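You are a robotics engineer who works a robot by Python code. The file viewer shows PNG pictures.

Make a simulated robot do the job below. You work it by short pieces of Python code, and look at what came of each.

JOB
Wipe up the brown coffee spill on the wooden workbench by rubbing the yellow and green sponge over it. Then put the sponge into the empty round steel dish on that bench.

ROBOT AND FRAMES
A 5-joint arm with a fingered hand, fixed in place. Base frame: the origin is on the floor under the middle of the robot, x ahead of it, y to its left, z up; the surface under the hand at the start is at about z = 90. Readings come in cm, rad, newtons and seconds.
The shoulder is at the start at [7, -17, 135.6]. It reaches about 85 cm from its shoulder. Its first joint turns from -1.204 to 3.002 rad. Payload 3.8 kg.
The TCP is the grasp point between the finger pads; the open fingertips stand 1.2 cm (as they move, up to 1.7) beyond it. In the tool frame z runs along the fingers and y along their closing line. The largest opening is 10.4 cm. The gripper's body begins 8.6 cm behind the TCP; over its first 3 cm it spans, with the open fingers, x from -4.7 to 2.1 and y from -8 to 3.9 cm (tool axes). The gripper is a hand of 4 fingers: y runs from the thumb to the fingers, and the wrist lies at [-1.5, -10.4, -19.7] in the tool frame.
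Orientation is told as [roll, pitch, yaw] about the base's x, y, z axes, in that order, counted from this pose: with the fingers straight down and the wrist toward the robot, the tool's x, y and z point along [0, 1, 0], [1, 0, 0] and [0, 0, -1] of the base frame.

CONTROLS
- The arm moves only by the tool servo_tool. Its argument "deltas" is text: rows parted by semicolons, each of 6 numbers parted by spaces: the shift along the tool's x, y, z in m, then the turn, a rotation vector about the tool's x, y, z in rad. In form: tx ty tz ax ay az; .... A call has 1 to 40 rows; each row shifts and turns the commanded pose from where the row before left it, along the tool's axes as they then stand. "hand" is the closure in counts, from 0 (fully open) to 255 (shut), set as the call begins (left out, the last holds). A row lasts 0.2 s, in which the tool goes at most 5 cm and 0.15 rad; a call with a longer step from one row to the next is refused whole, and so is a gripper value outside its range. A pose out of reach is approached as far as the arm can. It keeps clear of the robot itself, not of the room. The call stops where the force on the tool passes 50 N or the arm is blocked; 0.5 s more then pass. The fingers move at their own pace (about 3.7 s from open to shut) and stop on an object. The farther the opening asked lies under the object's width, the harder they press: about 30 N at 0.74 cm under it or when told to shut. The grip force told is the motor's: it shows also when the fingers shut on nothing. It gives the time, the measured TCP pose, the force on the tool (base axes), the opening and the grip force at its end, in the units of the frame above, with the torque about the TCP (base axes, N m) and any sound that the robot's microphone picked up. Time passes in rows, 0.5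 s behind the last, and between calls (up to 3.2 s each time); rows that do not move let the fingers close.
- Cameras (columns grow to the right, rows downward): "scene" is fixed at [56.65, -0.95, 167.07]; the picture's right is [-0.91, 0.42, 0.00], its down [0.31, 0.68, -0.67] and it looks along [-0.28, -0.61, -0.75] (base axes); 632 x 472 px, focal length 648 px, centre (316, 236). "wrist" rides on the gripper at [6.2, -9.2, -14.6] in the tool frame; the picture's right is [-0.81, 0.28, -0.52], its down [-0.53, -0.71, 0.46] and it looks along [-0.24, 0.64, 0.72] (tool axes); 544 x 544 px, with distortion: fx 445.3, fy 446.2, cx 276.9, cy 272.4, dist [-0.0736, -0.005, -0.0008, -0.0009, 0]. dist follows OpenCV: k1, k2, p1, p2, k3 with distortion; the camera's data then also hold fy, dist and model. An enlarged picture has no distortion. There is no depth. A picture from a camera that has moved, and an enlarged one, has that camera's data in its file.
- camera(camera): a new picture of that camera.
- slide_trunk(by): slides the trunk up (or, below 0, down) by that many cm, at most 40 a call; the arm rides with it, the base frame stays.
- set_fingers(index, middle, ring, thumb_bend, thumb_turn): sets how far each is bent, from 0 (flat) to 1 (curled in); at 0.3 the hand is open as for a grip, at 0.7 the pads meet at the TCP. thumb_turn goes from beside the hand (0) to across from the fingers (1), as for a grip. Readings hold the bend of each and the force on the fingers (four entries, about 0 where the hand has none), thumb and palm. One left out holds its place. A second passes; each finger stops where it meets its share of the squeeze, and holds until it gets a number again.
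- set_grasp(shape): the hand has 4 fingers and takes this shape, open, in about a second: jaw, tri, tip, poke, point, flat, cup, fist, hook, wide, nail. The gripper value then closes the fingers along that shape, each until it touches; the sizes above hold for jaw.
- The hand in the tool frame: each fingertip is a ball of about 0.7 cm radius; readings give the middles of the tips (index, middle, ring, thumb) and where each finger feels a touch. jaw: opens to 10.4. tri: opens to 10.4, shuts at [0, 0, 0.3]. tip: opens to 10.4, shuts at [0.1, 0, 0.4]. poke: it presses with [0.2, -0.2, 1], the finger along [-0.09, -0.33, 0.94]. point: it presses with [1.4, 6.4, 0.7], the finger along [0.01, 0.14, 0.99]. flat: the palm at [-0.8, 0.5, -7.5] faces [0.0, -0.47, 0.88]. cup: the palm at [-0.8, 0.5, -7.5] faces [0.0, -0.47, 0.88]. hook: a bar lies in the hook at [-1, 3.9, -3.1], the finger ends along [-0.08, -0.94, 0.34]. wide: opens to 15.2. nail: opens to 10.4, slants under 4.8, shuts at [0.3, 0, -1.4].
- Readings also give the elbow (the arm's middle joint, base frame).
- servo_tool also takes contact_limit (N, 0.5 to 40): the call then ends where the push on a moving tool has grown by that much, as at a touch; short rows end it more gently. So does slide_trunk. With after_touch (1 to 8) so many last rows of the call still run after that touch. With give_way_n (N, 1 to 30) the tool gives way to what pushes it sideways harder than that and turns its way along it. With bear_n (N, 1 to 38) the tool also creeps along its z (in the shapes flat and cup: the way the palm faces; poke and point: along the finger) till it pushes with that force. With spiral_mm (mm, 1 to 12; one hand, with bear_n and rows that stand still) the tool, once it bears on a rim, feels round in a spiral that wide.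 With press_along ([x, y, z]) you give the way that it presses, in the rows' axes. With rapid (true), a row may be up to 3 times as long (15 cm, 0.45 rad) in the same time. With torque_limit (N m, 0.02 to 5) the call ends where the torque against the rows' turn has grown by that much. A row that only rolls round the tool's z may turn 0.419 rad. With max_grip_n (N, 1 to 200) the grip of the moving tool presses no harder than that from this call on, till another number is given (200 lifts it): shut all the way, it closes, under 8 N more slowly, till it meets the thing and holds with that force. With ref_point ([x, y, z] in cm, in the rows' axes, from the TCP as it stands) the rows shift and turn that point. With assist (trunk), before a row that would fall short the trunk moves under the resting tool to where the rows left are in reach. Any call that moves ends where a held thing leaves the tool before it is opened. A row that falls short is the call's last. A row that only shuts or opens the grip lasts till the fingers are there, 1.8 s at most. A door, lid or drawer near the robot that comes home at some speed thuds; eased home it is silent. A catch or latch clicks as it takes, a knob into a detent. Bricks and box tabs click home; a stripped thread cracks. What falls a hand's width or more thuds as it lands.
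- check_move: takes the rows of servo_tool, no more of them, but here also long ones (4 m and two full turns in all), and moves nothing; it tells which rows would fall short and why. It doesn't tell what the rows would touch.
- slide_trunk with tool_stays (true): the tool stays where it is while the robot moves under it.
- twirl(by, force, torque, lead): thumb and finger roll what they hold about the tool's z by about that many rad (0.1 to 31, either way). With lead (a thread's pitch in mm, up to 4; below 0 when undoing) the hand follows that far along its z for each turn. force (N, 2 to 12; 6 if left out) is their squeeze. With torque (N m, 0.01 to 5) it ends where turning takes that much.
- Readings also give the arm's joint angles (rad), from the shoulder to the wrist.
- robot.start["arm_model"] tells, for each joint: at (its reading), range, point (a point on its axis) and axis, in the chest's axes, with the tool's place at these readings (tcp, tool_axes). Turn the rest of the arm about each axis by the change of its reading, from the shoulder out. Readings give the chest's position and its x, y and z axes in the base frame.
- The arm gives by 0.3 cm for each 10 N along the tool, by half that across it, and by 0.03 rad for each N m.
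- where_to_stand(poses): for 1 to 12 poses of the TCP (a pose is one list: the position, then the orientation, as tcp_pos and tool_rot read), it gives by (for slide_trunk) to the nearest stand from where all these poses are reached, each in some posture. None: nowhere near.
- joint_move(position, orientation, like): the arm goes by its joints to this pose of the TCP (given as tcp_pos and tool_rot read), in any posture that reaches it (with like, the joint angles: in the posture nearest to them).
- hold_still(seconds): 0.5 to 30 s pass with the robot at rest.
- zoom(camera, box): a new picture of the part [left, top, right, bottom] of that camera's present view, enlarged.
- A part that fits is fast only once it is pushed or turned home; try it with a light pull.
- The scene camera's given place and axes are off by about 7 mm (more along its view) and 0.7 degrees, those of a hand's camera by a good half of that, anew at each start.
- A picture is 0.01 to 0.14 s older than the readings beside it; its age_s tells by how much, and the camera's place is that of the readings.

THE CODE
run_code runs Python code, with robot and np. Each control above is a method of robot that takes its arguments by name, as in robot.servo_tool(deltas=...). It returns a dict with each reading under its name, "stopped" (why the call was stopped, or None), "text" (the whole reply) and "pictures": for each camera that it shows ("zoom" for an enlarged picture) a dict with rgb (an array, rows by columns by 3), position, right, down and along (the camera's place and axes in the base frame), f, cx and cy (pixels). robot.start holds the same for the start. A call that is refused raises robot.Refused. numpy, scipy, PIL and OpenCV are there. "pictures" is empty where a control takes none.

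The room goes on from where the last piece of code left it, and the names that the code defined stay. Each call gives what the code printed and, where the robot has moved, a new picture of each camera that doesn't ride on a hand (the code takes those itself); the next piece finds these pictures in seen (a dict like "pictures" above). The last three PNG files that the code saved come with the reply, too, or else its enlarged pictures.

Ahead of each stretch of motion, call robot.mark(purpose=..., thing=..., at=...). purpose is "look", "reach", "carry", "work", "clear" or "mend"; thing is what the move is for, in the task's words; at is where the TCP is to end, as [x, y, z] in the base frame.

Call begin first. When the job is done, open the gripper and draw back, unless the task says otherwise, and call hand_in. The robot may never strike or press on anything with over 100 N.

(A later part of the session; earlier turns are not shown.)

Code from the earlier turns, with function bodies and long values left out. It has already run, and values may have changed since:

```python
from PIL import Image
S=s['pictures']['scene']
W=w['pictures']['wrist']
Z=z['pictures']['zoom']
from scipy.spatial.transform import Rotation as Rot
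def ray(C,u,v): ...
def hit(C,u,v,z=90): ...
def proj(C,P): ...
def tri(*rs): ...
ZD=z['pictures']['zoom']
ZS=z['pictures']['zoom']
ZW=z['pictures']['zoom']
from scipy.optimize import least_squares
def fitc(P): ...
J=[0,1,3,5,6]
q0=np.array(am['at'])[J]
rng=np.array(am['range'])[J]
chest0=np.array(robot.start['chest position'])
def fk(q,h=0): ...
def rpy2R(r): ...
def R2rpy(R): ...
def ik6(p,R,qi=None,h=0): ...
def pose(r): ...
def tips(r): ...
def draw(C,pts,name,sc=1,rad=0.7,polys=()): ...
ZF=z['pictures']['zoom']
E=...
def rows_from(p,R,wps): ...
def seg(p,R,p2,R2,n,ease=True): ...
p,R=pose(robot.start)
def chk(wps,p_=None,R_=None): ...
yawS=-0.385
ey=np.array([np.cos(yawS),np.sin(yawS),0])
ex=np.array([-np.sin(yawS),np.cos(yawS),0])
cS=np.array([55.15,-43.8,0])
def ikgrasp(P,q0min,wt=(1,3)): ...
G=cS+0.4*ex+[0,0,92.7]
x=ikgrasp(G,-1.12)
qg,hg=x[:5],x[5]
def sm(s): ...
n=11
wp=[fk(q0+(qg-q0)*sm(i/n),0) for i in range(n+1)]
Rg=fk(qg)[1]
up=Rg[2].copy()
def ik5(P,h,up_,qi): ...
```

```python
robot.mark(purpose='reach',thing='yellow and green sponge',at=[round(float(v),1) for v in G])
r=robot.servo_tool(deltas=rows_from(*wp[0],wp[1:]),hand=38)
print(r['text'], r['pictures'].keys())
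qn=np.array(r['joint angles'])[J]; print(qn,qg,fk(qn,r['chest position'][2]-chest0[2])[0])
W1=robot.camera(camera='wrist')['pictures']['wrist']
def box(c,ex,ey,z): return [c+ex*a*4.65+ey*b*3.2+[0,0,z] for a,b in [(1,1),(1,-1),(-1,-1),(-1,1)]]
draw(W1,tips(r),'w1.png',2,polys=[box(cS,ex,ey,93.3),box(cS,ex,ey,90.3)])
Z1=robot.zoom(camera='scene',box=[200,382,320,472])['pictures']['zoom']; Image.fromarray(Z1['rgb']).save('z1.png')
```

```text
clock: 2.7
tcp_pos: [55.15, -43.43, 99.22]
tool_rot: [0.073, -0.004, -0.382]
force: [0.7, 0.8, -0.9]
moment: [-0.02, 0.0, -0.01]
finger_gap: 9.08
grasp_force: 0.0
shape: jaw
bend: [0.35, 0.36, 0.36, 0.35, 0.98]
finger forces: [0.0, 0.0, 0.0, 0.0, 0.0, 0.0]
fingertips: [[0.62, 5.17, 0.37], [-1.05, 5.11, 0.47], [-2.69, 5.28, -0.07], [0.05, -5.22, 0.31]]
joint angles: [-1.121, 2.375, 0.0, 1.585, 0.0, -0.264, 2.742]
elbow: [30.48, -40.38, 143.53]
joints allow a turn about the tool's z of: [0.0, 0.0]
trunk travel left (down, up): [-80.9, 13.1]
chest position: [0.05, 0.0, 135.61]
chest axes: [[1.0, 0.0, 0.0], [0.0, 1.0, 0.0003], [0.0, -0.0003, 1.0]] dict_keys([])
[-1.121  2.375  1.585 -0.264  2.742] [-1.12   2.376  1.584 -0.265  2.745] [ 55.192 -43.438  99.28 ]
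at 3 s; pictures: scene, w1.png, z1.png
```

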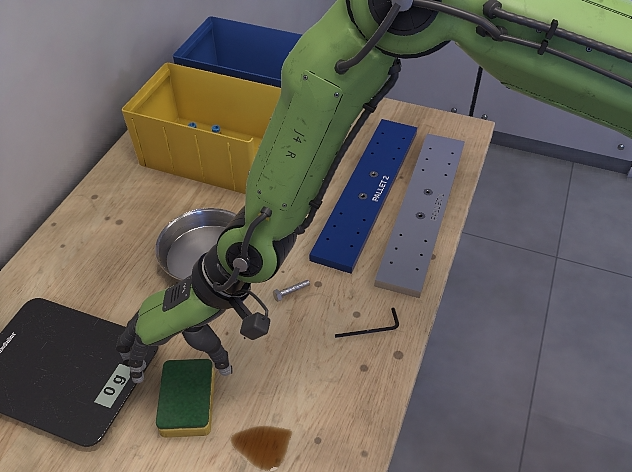

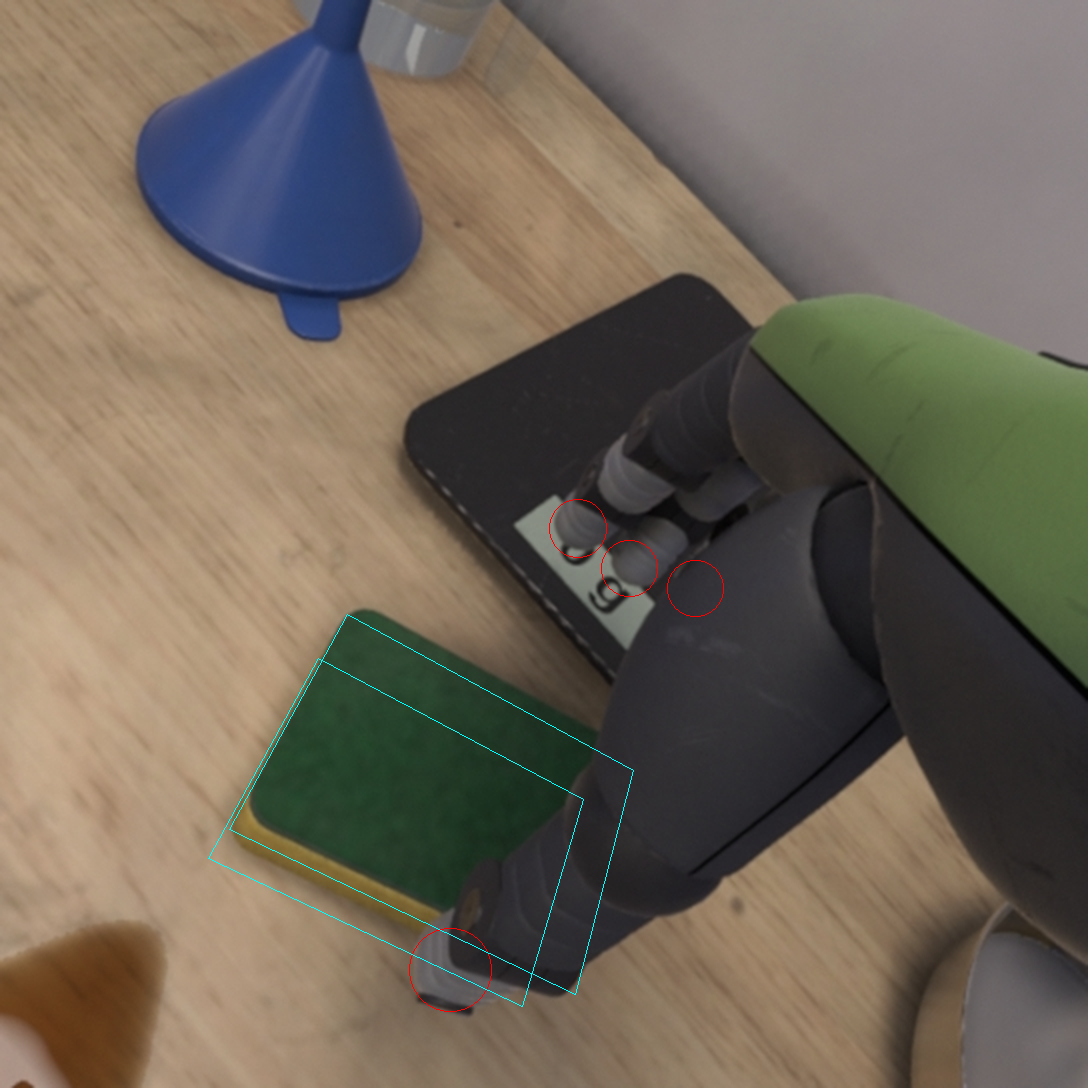

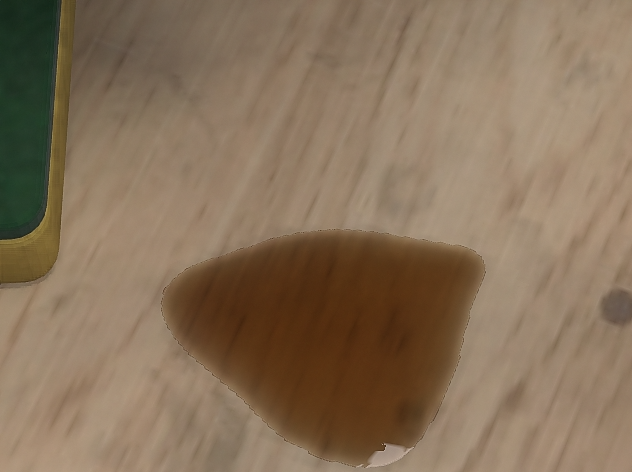

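```python
def adj(C,x):
    M=np.array([C['right'],C['down'],C['along']]).T; D=dict(C)
    D['position']=C['position']+M@x[:3]; M2=M@Rot.from_rotvec(x[3:]).as_matrix()
    D['right'],D['down'],D['along']=M2.T; return D
r1=r
def res(x):
    s_,w_=x[:6],x[6:12]; zt,zs,cx_,cy_,a,wd,ln=x[12:19]
    A=lambda C:adj(C,s_); B=lambda C:adj(C,w_)
    o=list(s_/np.array([.4,.4,.6,.007,.007,.007]))+list(w_/np.array([.22,.22,.33,.004,.004,.004]))+[(zt-90)/0.5]
    for c1,u1,c2,u2 in [(A(S),(363.8,453.8),B(W),(181.3,480.7)),(A(Z),(306,36),B(ZW),(244,432)),(A(Z),(167,34),B(ZW),(308,275)),(A(Z),(167,34),B(W1),(368.7,452.7))]:
        o+=list((hit(c1,*u1,zt)-hit(c2,*u2,zt))[:2]/0.08)
    t0,t1=tips(robot.start),tips(r1)
    for c,P,u in [(B(W),t0[0],(295,251)),(B(W),t0[1],(322,269)),(B(W1),t1[0],(290,260.5)),(B(W1),t1[1],(317,280))]: o+=list((proj(c,P)-u)/4)
    o+=list((proj(A(ZF),t0[0])-(362,420))/10)
    ey_=np.array([np.cos(a),np.sin(a),0]); ex_=np.array([-np.sin(a),np.cos(a),0]); c=np.array([cx_,cy_,zs])
    for C_,u,n_,d_ in [(A(ZS),e,ey_,wd/2) for e in E['left']]+[(A(ZS),e,-ey_,wd/2) for e in E['right']]+[(A(ZS),e,ex_,ln/2) for e in E['near']]+[(A(ZS),e,-ex_,ln/2) for e in E['far']]+\
        [(B(W1),(195,308),ey_,wd/2),(B(W1),(298,366),ey_,wd/2),(B(W1),(165,322),ex_,ln/2),(B(W1),(130,386),ex_,ln/2),(B(W1),(145,416),-ey_,wd/2),(B(W1),(215,450),-ey_,wd/2)]:
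        o.append(((hit(C_,*u,zs)-c)@n_-d_)/0.1)
    o.append(((hit(A(ZS),290,454,zt)-c)@ex_-ln/2)/0.1)
    return np.array(o)
sol=least_squares(res,np.r_[np.zeros(12),90.3,93.2,55.15,-43.8,-0.385,6.4,9.3]); X=sol.x
print(X[:6],X[6:12],X[12:]); print(np.sqrt(np.diag(np.linalg.inv(sol.jac.T@sol.jac)))[12:]); print(sol.fun)
zt=X[12]
sp=[(161,305),(172,278),(230,253),(290,234),(340,229),(410,236),(470,246),(486,265),(470,315),(457,372),(435,425),(405,458),(365,467),(320,458),(270,426),(220,379),(178,343)]
SP=np.array([hit(adj(Z1,X[:6]),u,v,zt) for u,v in sp]); print(SP[:,:2])
cS2=np.array([X[14],X[15],0])
print('tips in sponge frame',[((t-cS2)@ex,(t-cS2)@ey,t[2]) for t in tips(r1)])
e1,e2=hit(adj(ZS,X[:6]),0,240,zt+1),hit(adj(ZS,X[:6]),145,15,zt+1); nn=np.cross([0,0,1],(e1-e2)/np.linalg.norm(e1-e2))
print('to scale',[(t-e1)@nn for t in tips(r1)])
print('dish',hit(adj(ZD,X[:6]),306,284,zt+0.2))
```

```text
[ 0.143 -0.249 -1.074  0.001 -0.004 -0.004] [-0.038  0.233 -0.028 -0.002  0.001 -0.001] [ 90.02   93.097  55.415 -44.109  -0.384   6.454   9.411]
[0.206 0.253 0.133 0.151 0.009 0.085 0.119]
[ 0.357 -0.623 -1.789  0.071 -0.56  -0.603 -0.172  1.058 -0.085 -0.54   0.307 -0.228  0.04   0.71  -0.522 -0.248 -0.1    0.087 -0.09  -0.247  0.419
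  0.108 -0.222 -0.321  0.085 -0.175 -0.457 -0.524 -0.332  0.696 -0.625  0.256 -0.434  0.227  0.408  0.071  0.263 -0.141  0.141  0.486 -0.308  0.125
  0.1   -0.298 -0.337 -0.559]
[[ 52.077 -36.987]
 [ 51.609 -37.525]
 [ 50.112 -37.551]
 [ 48.611 -37.412]
 [ 47.453 -37.032]
 [ 45.965 -36.162]
 [ 44.732 -35.323]
 [ 44.567 -34.714]
 [ 45.408 -33.706]
 [ 46.233 -32.53 ]
 [ 47.196 -31.557]
 [ 48.13  -31.117]
 [ 49.058 -31.303]
 [ 49.935 -31.931]
 [ 50.73  -33.124]
 [ 51.41  -34.677]
 [ 52.021 -35.922]]
tips in sponge frame [(np.float64(1.1903933098117634), np.float64(4.66862331560517), np.float64(98.91688777476573)), (np.float64(-0.46803531048814206), np.float64(4.6144849697001), np.float64(98.69511412693349)), (np.float64(-2.142539963117402), np.float64(4.787832108207521), np.float64(99.11473888537162)), (np.float64(0.5863679443754997), np.float64(-5.719601306499359), np.float64(98.89359488720747))]
to scale [np.float64(3.433138169961995), np.float64(2.8147021785094797), np.float64(1.9815746799707759), np.float64(12.698136991014918)]
dish [ 45.361 -66.949  90.22 ]
at 3 s; pictures: none, as the robot has not moved
```

```python
robot.mark(purpose='reach',thing='yellow and green sponge',at=[55.5,-43.6,92.0])
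r=robot.slide_trunk(by=-7.2,contact_limit=6)
print(r['text'])
W2=robot.camera(camera='wrist')['pictures']['wrist']
draw(adj(W2,X[6:12]),tips(r),'w2.png',2,polys=[box(cS2,ex,ey,93.1),box(cS2,ex,ey,90.0)])
Z2=robot.zoom(camera='scene',box=[110,340,270,460])['pictures']['zoom']; draw(adj(Z2,X[:6]),tips(r),'z2.png',2)
```

```text
clock: 7.7
tcp_pos: [55.29, -43.48, 92.14]
tool_rot: [0.073, -0.003, -0.387]
force: [0.1, 1.1, -0.1]
moment: [-0.01, -0.03, -0.01]
finger_gap: 9.08
grasp_force: 0.0
shape: jaw
bend: [0.35, 0.36, 0.36, 0.35, 0.98]
finger forces: [0.1, 0.0, 0.1, 0.0, 0.0, 0.0]
fingertips: [[0.62, 5.17, 0.37], [-1.05, 5.11, 0.47], [-2.69, 5.28, -0.07], [0.05, -5.22, 0.31]]
joint angles: [-1.121, 2.377, 0.0, 1.583, 0.0, -0.264, 2.745]
elbow: [30.17, -40.35, 136.47]
trunk travel left (down, up): [-73.7, 20.3]
chest position: [-0.05, 0.02, 128.41]
chest axes: [[1.0, 0.0, 0.0], [0.0, 1.0, 0.0006], [0.0, -0.0006, 1.0]]
at 8 s; pictures: scene, w2.png, z2.png
```

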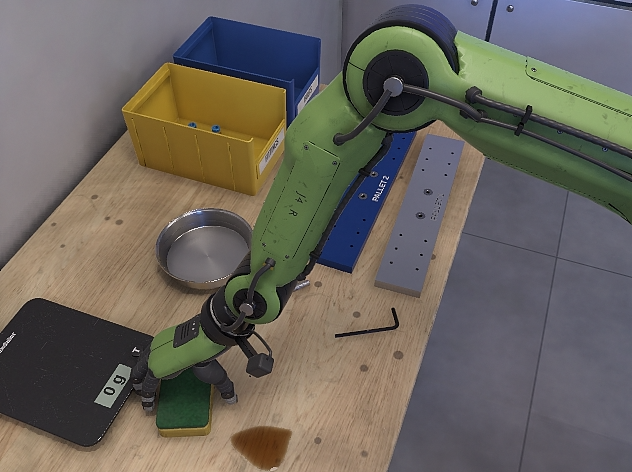

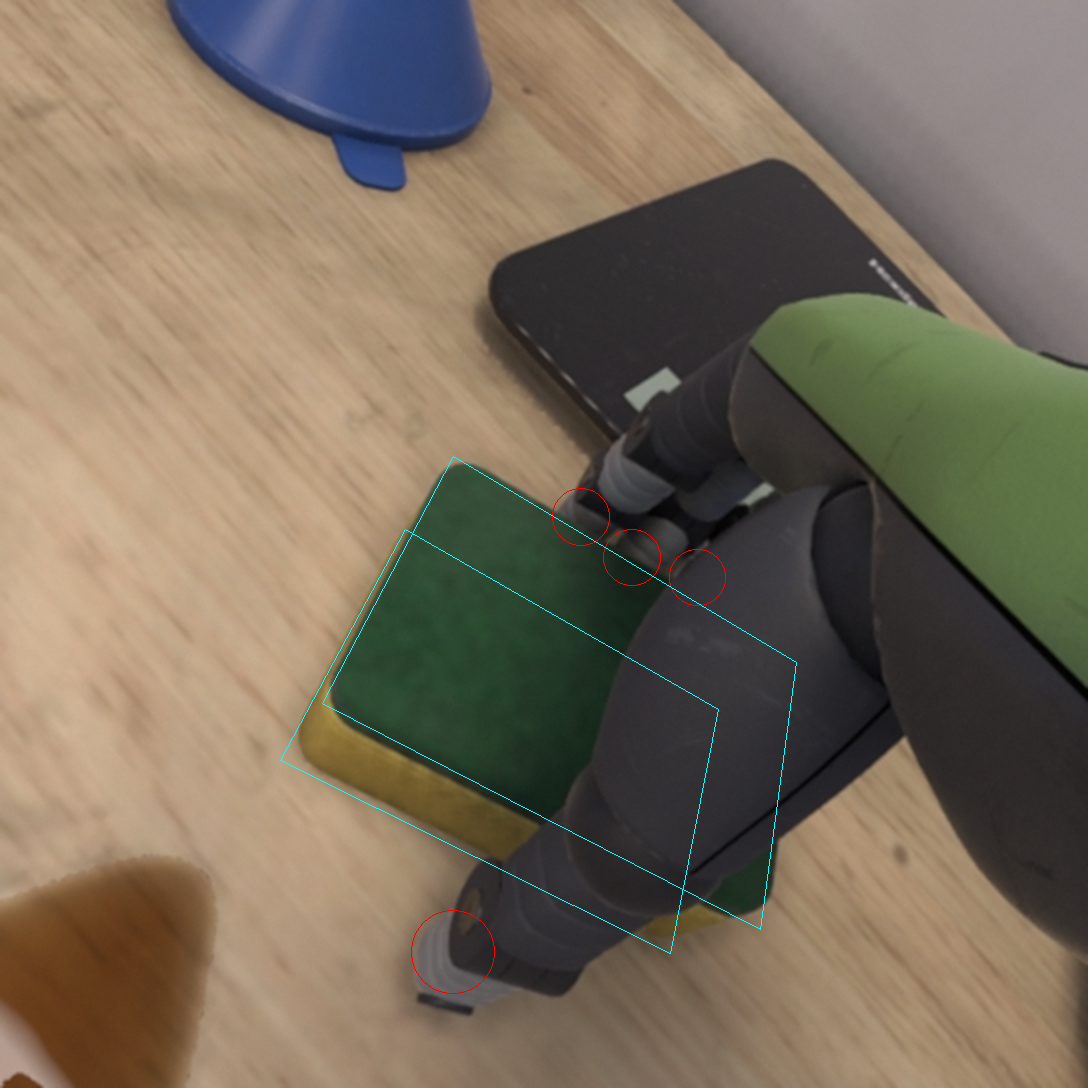

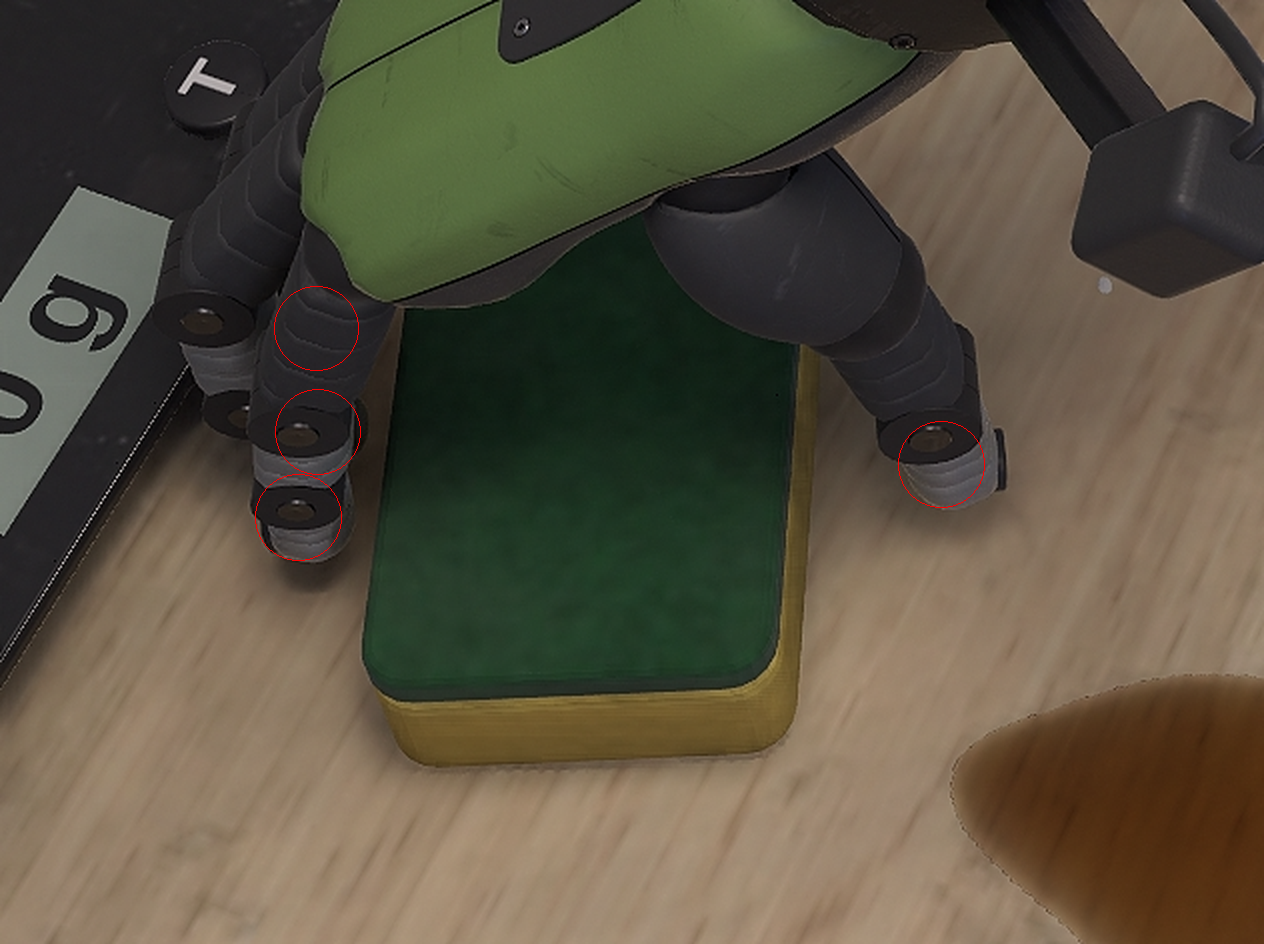

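```python
r=robot.servo_tool(deltas='0 0.0015 0.0006 0 0 0; 0 0.0015 0.0006 0 0 0; 0 0 0 0 0 0; 0 0 0 0 0 0; 0 0 0 0 0 0; 0 0 0 0 0 0; 0 0 0 0 0 0',hand=255,max_grip_n=18)
print(r['text']); rG=r
W3=robot.camera(camera='wrist')['pictures']['wrist']
draw(adj(W3,X[6:12]),tips(r),'w3.png',2,polys=[box(cS2,ex,ey,93.1),box(cS2,ex,ey,90.0)])
Z3=robot.zoom(camera='scene',box=[110,340,270,460])['pictures']['zoom']; draw(adj(Z3,X[:6]),tips(r),'z3.png',2,polys=[box(cS2,ex,ey,93.1)])
```

```text
clock: 9.6
tcp_pos: [55.44, -43.51, 92.03]
tool_rot: [0.071, -0.001, -0.382]
force: [0.3, 0.2, 1.2]
mean force: [0.07, 0.03, 0.07]
moment: [0.01, -0.01, 0.02]
finger_gap: 5.93
grasp_force: 0.1
shape: jaw
bend: [0.47, 0.52, 0.54, 0.44, 0.99]
finger forces: [0.1, 0.1, 0.0, 0.0, 0.1, 0.1]
fingertips: [[0.62, 3.66, 0.36], [-1.09, 3.08, 0.36], [-2.69, 2.89, 0.04], [0.09, -4.11, 0.24]]
joint angles: [-1.129, 2.386, 0.0, 1.571, 0.0, -0.257, 2.754]
elbow: [30.5, -40.11, 136.36]
joints allow a turn about the tool's z of: [0.0, 0.0]
trunk travel left (down, up): [-73.7, 20.3]
chest position: [-0.04, 0.06, 128.42]
chest axes: [[1.0, 0.0, -0.0001], [0.0, 1.0, 0.0002], [0.0001, -0.0002, 1.0]]
at 11 s; pictures: scene, w3.png, z3.png
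```

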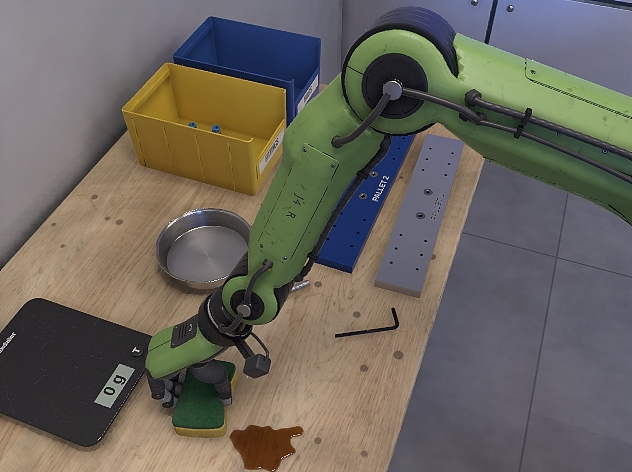

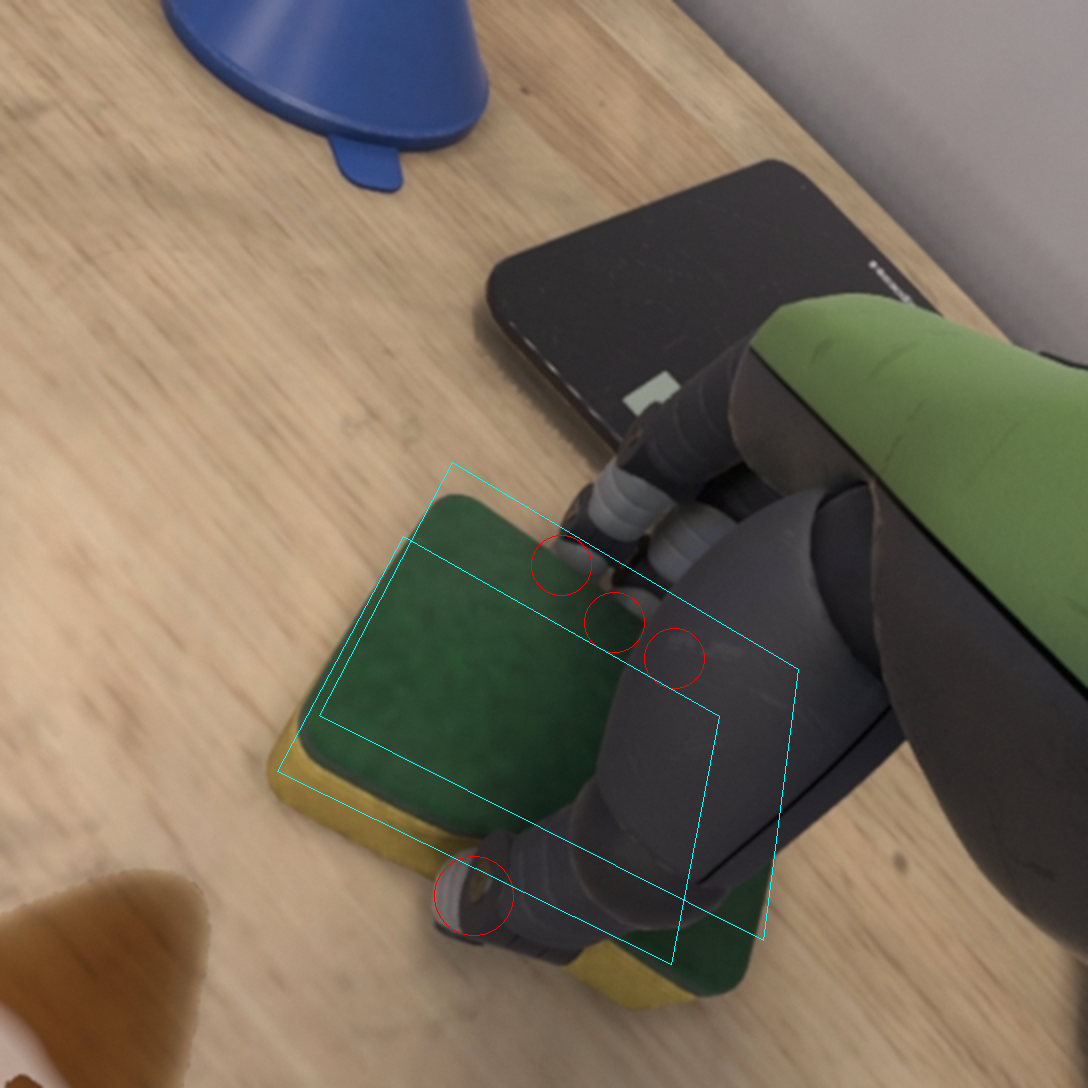

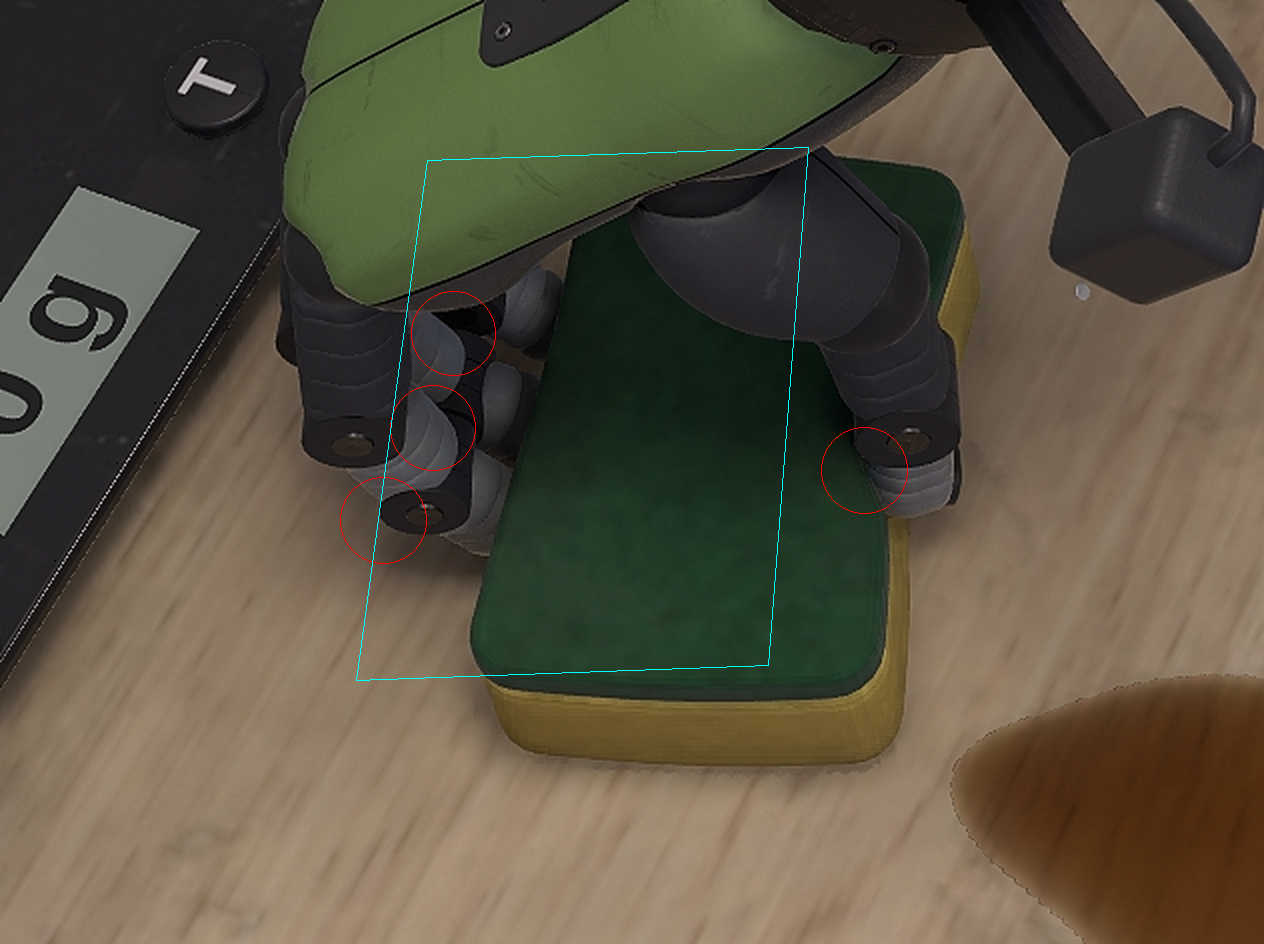

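```python
c=robot.camera(camera='wrist'); print(c['text']); W4=c['pictures']['wrist']
Image.fromarray(W4['rgb']).resize((1088,1088),Image.LANCZOS).save('w4.png')
Z4=robot.zoom(camera='scene',box=[140,337,320,472])['pictures']['zoom']; draw(adj(Z4,X[:6]),tips(c) if 'fingertips' in c else [],'z4.png',2,polys=[SP])
```

```text
taken
at 13 s; pictures: w4.png, z4.png
```

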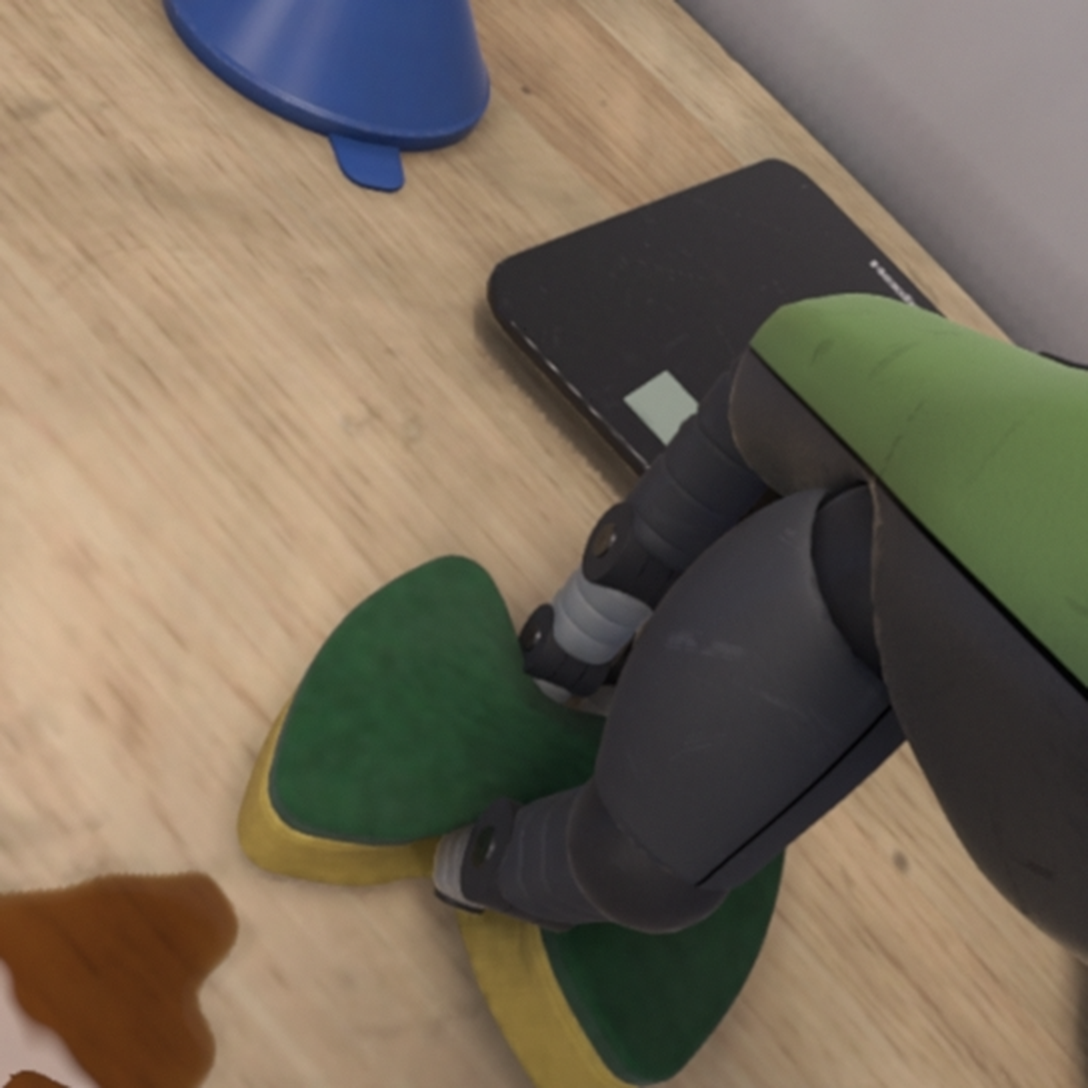

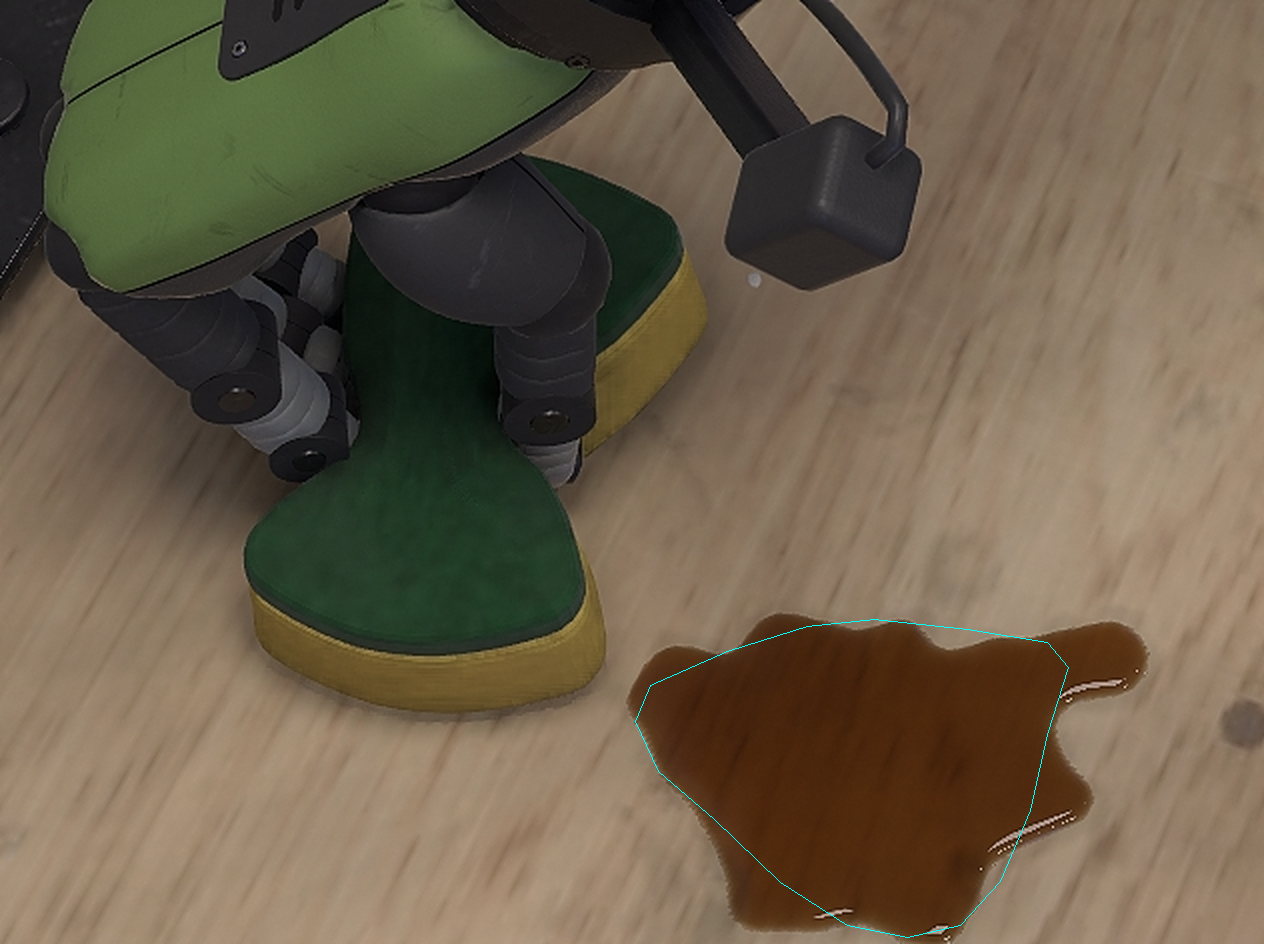

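```python
r=robot.hold_still(seconds=0.5); print(r['text'])
```

```text
clock: 13.2
tcp_pos: [55.41, -43.49, 92.06]
tool_rot: [0.071, -0.001, -0.382]
force: [-1.0, 0.5, 2.8]
mean force: [-0.79, 0.84, 2.09]
moment: [0.01, 0.06, -0.01]
finger_gap: 0.61
grasp_force: 17.8
shape: jaw
bend: [0.71, 0.72, 0.71, 0.55, 0.98]
finger forces: [0.1, 0.1, 0.0, 0.0, 0.0, 0.0]
fingertips: [[0.54, -0.26, 0.24], [-1.24, -0.1, 0.42], [-2.78, 0.24, 0.11], [0.35, -3.42, 0.27]]
joint angles: [-1.129, 2.386, 0.0, 1.569, 0.0, -0.253, 2.754]
elbow: [30.5, -40.11, 136.36]
trunk travel left (down, up): [-73.7, 20.3]
chest position: [-0.08, 0.03, 128.43]
chest axes: [[1.0, 0.0, 0.0003], [0.0, 1.0, -0.0001], [-0.0003, 0.0001, 1.0]]
at 13 s; pictures: scene
```

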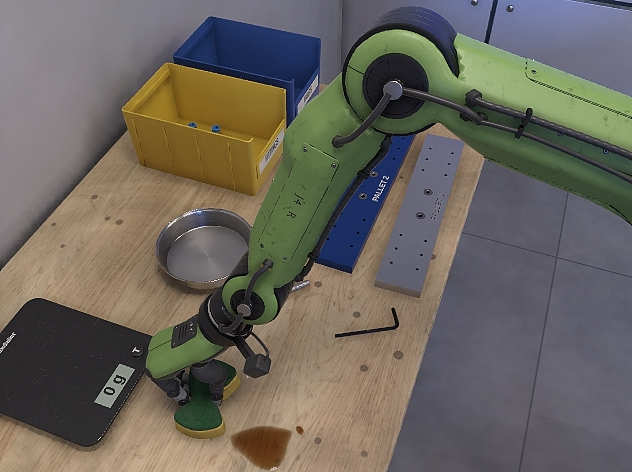

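```python
Z5=robot.zoom(camera='scene',box=[200,382,320,472])['pictures']['zoom']; draw(adj(Z5,X[:6]),[],'z5.png',1,polys=[SP])
def state(r):
    q=np.array(r['joint angles'])[J]; h=r['chest position'][2]-chest0[2]; a,B=fk(q,h)
    return q,h,a,B,a-np.array(r['tcp_pos'])
q,h,a,B,off=state(r); up=B[2].copy(); print(a,off,up)
def plan(r,pts,up_=None):
    q,h,a,B,off=state(r); wp=[]
    for P in pts:
        q,e=ik5(np.array(P)+off,h,up if up_ is None else up_,q); wp.append(fk(q,h)); print(np.array(P),q,round(e,3),R2rpy(wp[-1][1])[2].round(3))
    return rows_from(a,B,wp)
def bez(C,n,ease=True):
    C=np.array(C,float); o=[]
    for i in range(1,n+1):
        s=sm(i/n) if ease else i/n; Q=C.copy()
        while len(Q)>1: Q=Q[:-1]*(1-s)+Q[1:]*s
        o.append(Q[0])
    return o
p=np.array(r['tcp_pos']); A_=np.array([53.9,-35.3,92.1])
rows=plan(r,bez([p,p+[0,0,3],A_+[0,0,3],A_],12))
print(robot.check_move(deltas=rows)['text'])
```

```text
[ 55.54  -43.488  92.078] [0.13  0.002 0.018] [ 0.071  0.    -0.997]
[ 55.408 -43.481  92.234] [-1.123  2.383  1.571 -0.249  2.745] 0.0 -0.378
[ 55.386 -43.362  92.678] [-1.106  2.374  1.578 -0.239  2.72 ] 0.0 -0.361
[ 55.311 -42.953  93.249] [-1.084  2.367  1.595 -0.23   2.688] 0.0 -0.334
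[ 55.158 -42.124  93.795] [-1.06   2.364  1.623 -0.231  2.657] 0.0 -0.302
[ 54.93  -40.885  94.185] [-1.04   2.37   1.661 -0.245  2.637] 0.0 -0.273
[ 54.655 -39.395  94.33 ] [-1.03   2.387  1.704 -0.274  2.637] 0.0 -0.253
[ 54.38  -37.905  94.199] [-1.031  2.414  1.745 -0.313  2.659] 0.0 -0.247
[ 54.152 -36.666  93.822] [-1.043  2.445  1.776 -0.355  2.696] 0.0 -0.253
[ 53.999 -35.837  93.284] [-1.061  2.473  1.793 -0.39   2.737] 0.0 -0.267
[ 53.924 -35.428  92.717] [-1.081  2.494  1.797 -0.415  2.772] 0.0 -0.283
[ 53.902 -35.309  92.274] [-1.096  2.506  1.795 -0.429  2.795] 0.0 -0.295
[ 53.9 -35.3  92.1] [-1.102  2.51   1.793 -0.433  2.803] 0.0 -0.3
every row is in reach
fingertips at the last pose, as now bent (base frame): [[54.0, -34.7, 91.8], [53.6, -36.4, 91.6], [53.4, -38.1, 91.8], [50.9, -34.0, 91.8]]
at 13 s; pictures: scene, z5.png
```

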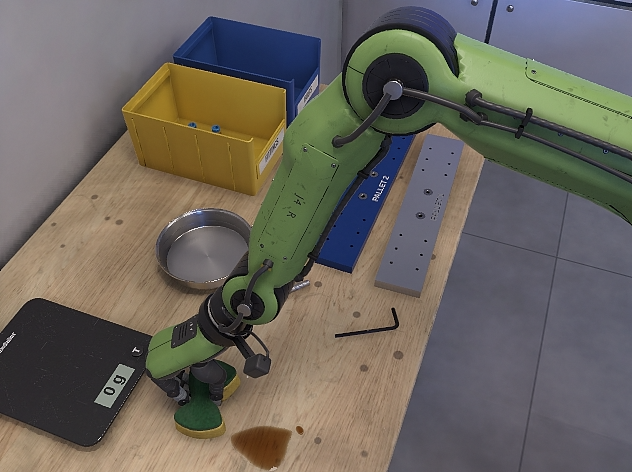

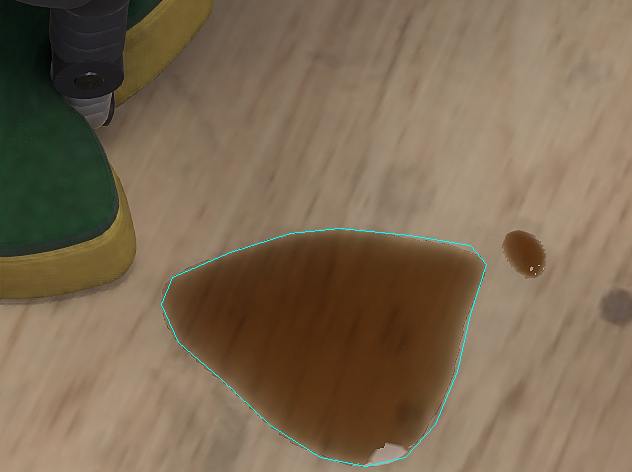

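```python
robot.mark(purpose='carry',thing='sponge to the coffee spill',at=A_.tolist())
r=robot.servo_tool(deltas=rows,max_grip_n=10); print(r['text'])
def look(tag,boxs=[170,337,350,472]):
    Wn=robot.camera(camera='wrist')['pictures']['wrist']; Image.fromarray(Wn['rgb']).resize((1088,1088),Image.LANCZOS).save('w%s.png'%tag)
    Zn=robot.zoom(camera='scene',box=boxs)['pictures']['zoom']; draw(adj(Zn,X[:6]),[],'z%s.png'%tag,2)
    return Wn,Zn
W6,Z6=look(6)
```

```text
clock: 15.9
tcp_pos: [53.99, -35.42, 92.15]
tool_rot: [0.071, -0.006, -0.303]
force: [0.2, -0.8, 3.3]
moment: [-0.01, 0.05, 0.0]
finger_gap: 0.79
grasp_force: 10.0
shape: jaw
bend: [0.71, 0.71, 0.71, 0.55, 0.99]
finger forces: [0.0, 0.1, 0.0, 0.0, 0.1, 0.0]
fingertips: [[0.72, 0.08, 0.3], [-1.22, 0.08, 0.42], [-2.78, 0.21, 0.19], [0.22, -3.71, 0.25]]
joint angles: [-1.105, 2.512, 0.0, 1.792, 0.0, -0.438, 2.806]
elbow: [32.63, -37.0, 137.98]
joints allow a turn about the tool's z of: [0.0, 0.0]
trunk travel left (down, up): [-73.7, 20.3]
chest position: [-0.07, 0.01, 128.43]
chest axes: [[1.0, -0.0001, 0.0002], [0.0001, 1.0, 0.0001], [-0.0002, -0.0001, 1.0]]
at 16 s; pictures: scene, w6.png, z6.png
```

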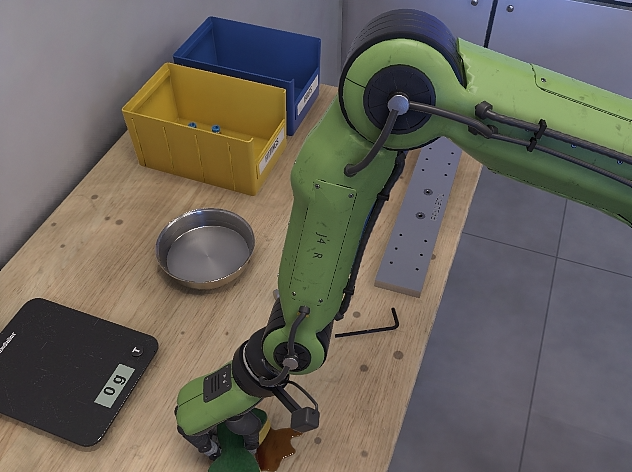

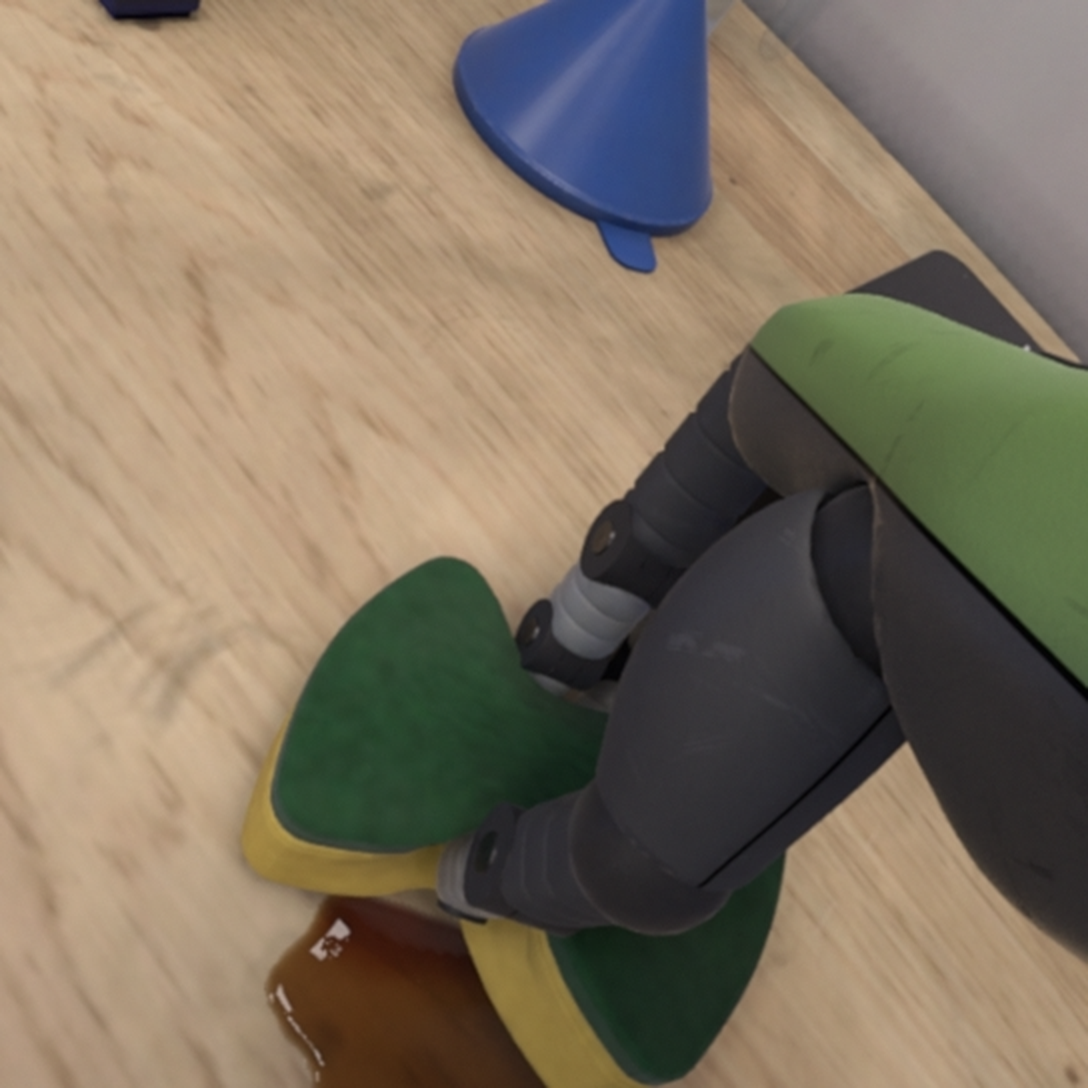

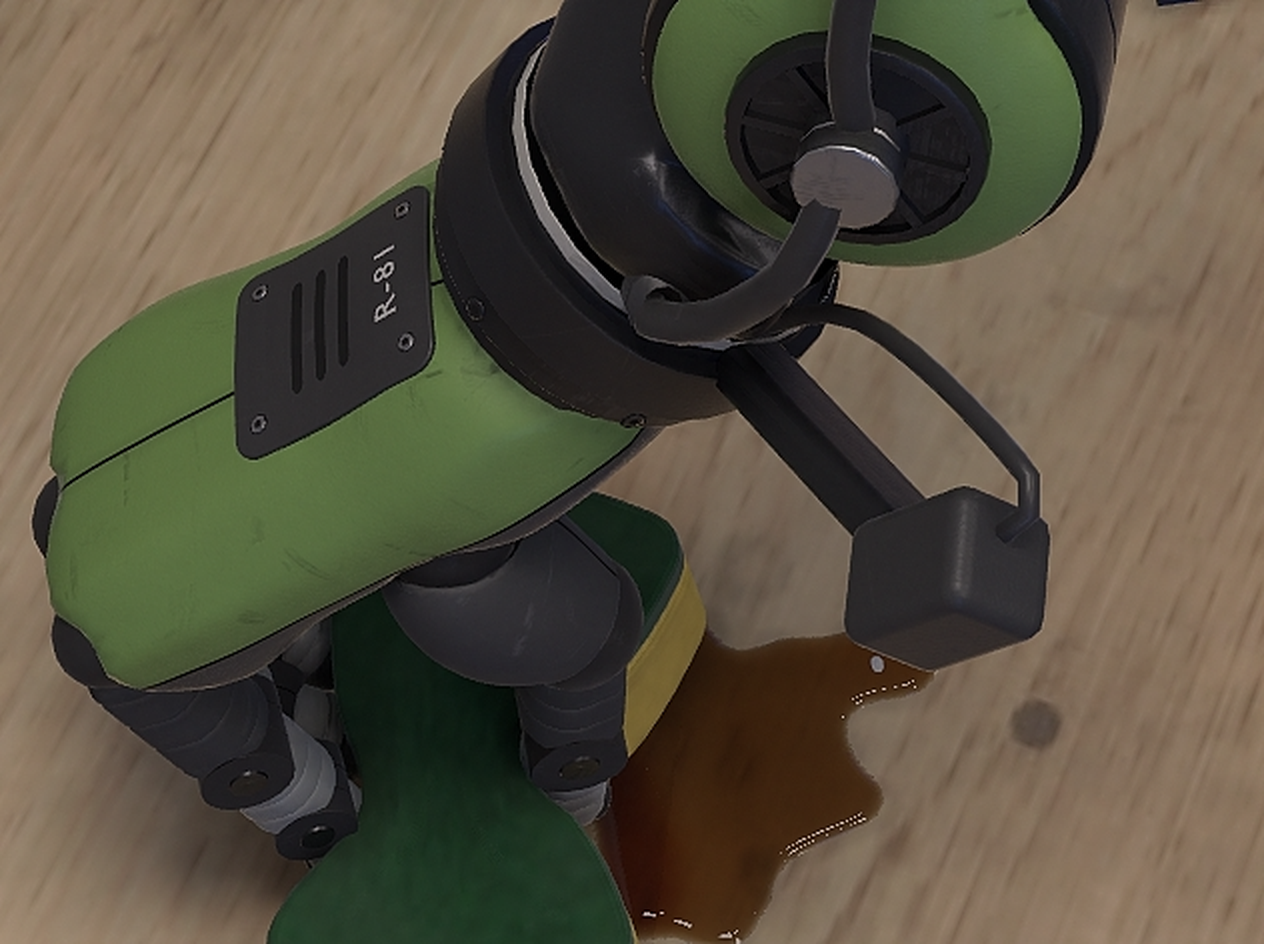

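```python
p=np.array(r['tcp_pos']); B_=np.array([45.0,-32.9,91.85])
pts=bez([p,B_],16)
for i,P in enumerate(pts): P[2]=max(91.85,p[2]-0.1*(i+1))
rows=plan(r,pts)
t=robot.check_move(deltas=rows)['text']; print(t)
if t.startswith('every'):
    robot.mark(purpose='work',thing='coffee spill, rubbed with the sponge',at=B_.tolist())
    r=robot.servo_tool(deltas=rows); print(r['text'])
    W7,Z7=look(7)
```

```text
[ 53.889 -35.392  92.05 ] [-1.107  2.512  1.793 -0.437  2.809] 0.0 -0.304
[ 53.604 -35.312  91.95 ] [-1.107  2.508  1.803 -0.448  2.807] 0.0 -0.305
[ 53.16  -35.187  91.85 ] [-1.105  2.502  1.82  -0.464  2.801] 0.0 -0.306
[ 52.585 -35.026  91.85 ] [-1.098  2.491  1.843 -0.481  2.787] 0.0 -0.303
[ 51.905 -34.836  91.85 ] [-1.091  2.477  1.87  -0.501  2.77 ] 0.0 -0.3
[ 51.146 -34.623  91.85 ] [-1.083  2.462  1.9   -0.523  2.751] 0.0 -0.296
[ 50.333 -34.395  91.85 ] [-1.074  2.444  1.932 -0.547  2.73 ] 0.0 -0.293
[ 49.495 -34.16   91.85 ] [-1.067  2.426  1.963 -0.572  2.708] 0.0 -0.289
[ 48.657 -33.925  91.85 ] [-1.059  2.407  1.995 -0.597  2.686] 0.0 -0.286
[ 47.844 -33.697  91.85 ] [-1.052  2.388  2.024 -0.621  2.665] 0.0 -0.284
[ 47.085 -33.484  91.85 ] [-1.047  2.37   2.052 -0.644  2.645] 0.0 -0.282
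[ 46.405 -33.294  91.85 ] [-1.042  2.353  2.076 -0.664  2.627] 0.0 -0.281
[ 45.83  -33.133  91.85 ] [-1.038  2.339  2.097 -0.682  2.612] 0.0 -0.28
[ 45.386 -33.008  91.85 ] [-1.036  2.327  2.112 -0.695  2.6  ] 0.0 -0.28
[ 45.101 -32.928  91.85 ] [-1.034  2.32   2.122 -0.704  2.592] 0.0 -0.28
[ 45.   -32.9   91.85] [-1.033  2.317  2.126 -0.707  2.59 ] 0.0 -0.28
every row is in reach
fingertips at the last pose, as now bent (base frame): [[45.2, -32.1, 91.5], [44.7, -34.0, 91.2], [44.4, -35.6, 91.3], [41.5, -31.6, 91.4]]
clock: 19.5
tcp_pos: [45.1, -32.81, 91.83]
tool_rot: [0.072, 0.0, -0.278]
force: [2.4, -1.0, 4.8]
moment: [0.0, 0.05, 0.01]
finger_gap: 0.82
grasp_force: 9.5
shape: jaw
bend: [0.71, 0.71, 0.71, 0.55, 0.99]
finger forces: [0.0, 0.1, 0.0, 0.1, 0.0, 0.0]
fingertips: [[0.72, 0.08, 0.3], [-1.22, 0.08, 0.42], [-2.78, 0.21, 0.19], [0.21, -3.65, 0.3]]
joint angles: [-1.031, 2.316, 0.0, 2.126, 0.0, -0.705, 2.588]
elbow: [28.09, -41.84, 137.74]
joints allow a turn about the tool's z of: [0.0, 0.0]
trunk travel left (down, up): [-73.7, 20.3]
chest position: [-0.04, 0.02, 128.43]
chest axes: [[1.0, 0.0, -0.0001], [0.0, 1.0, 0.0001], [0.0001, -0.0001, 1.0]]
at 19 s; pictures: scene, w7.png, z7.png
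```

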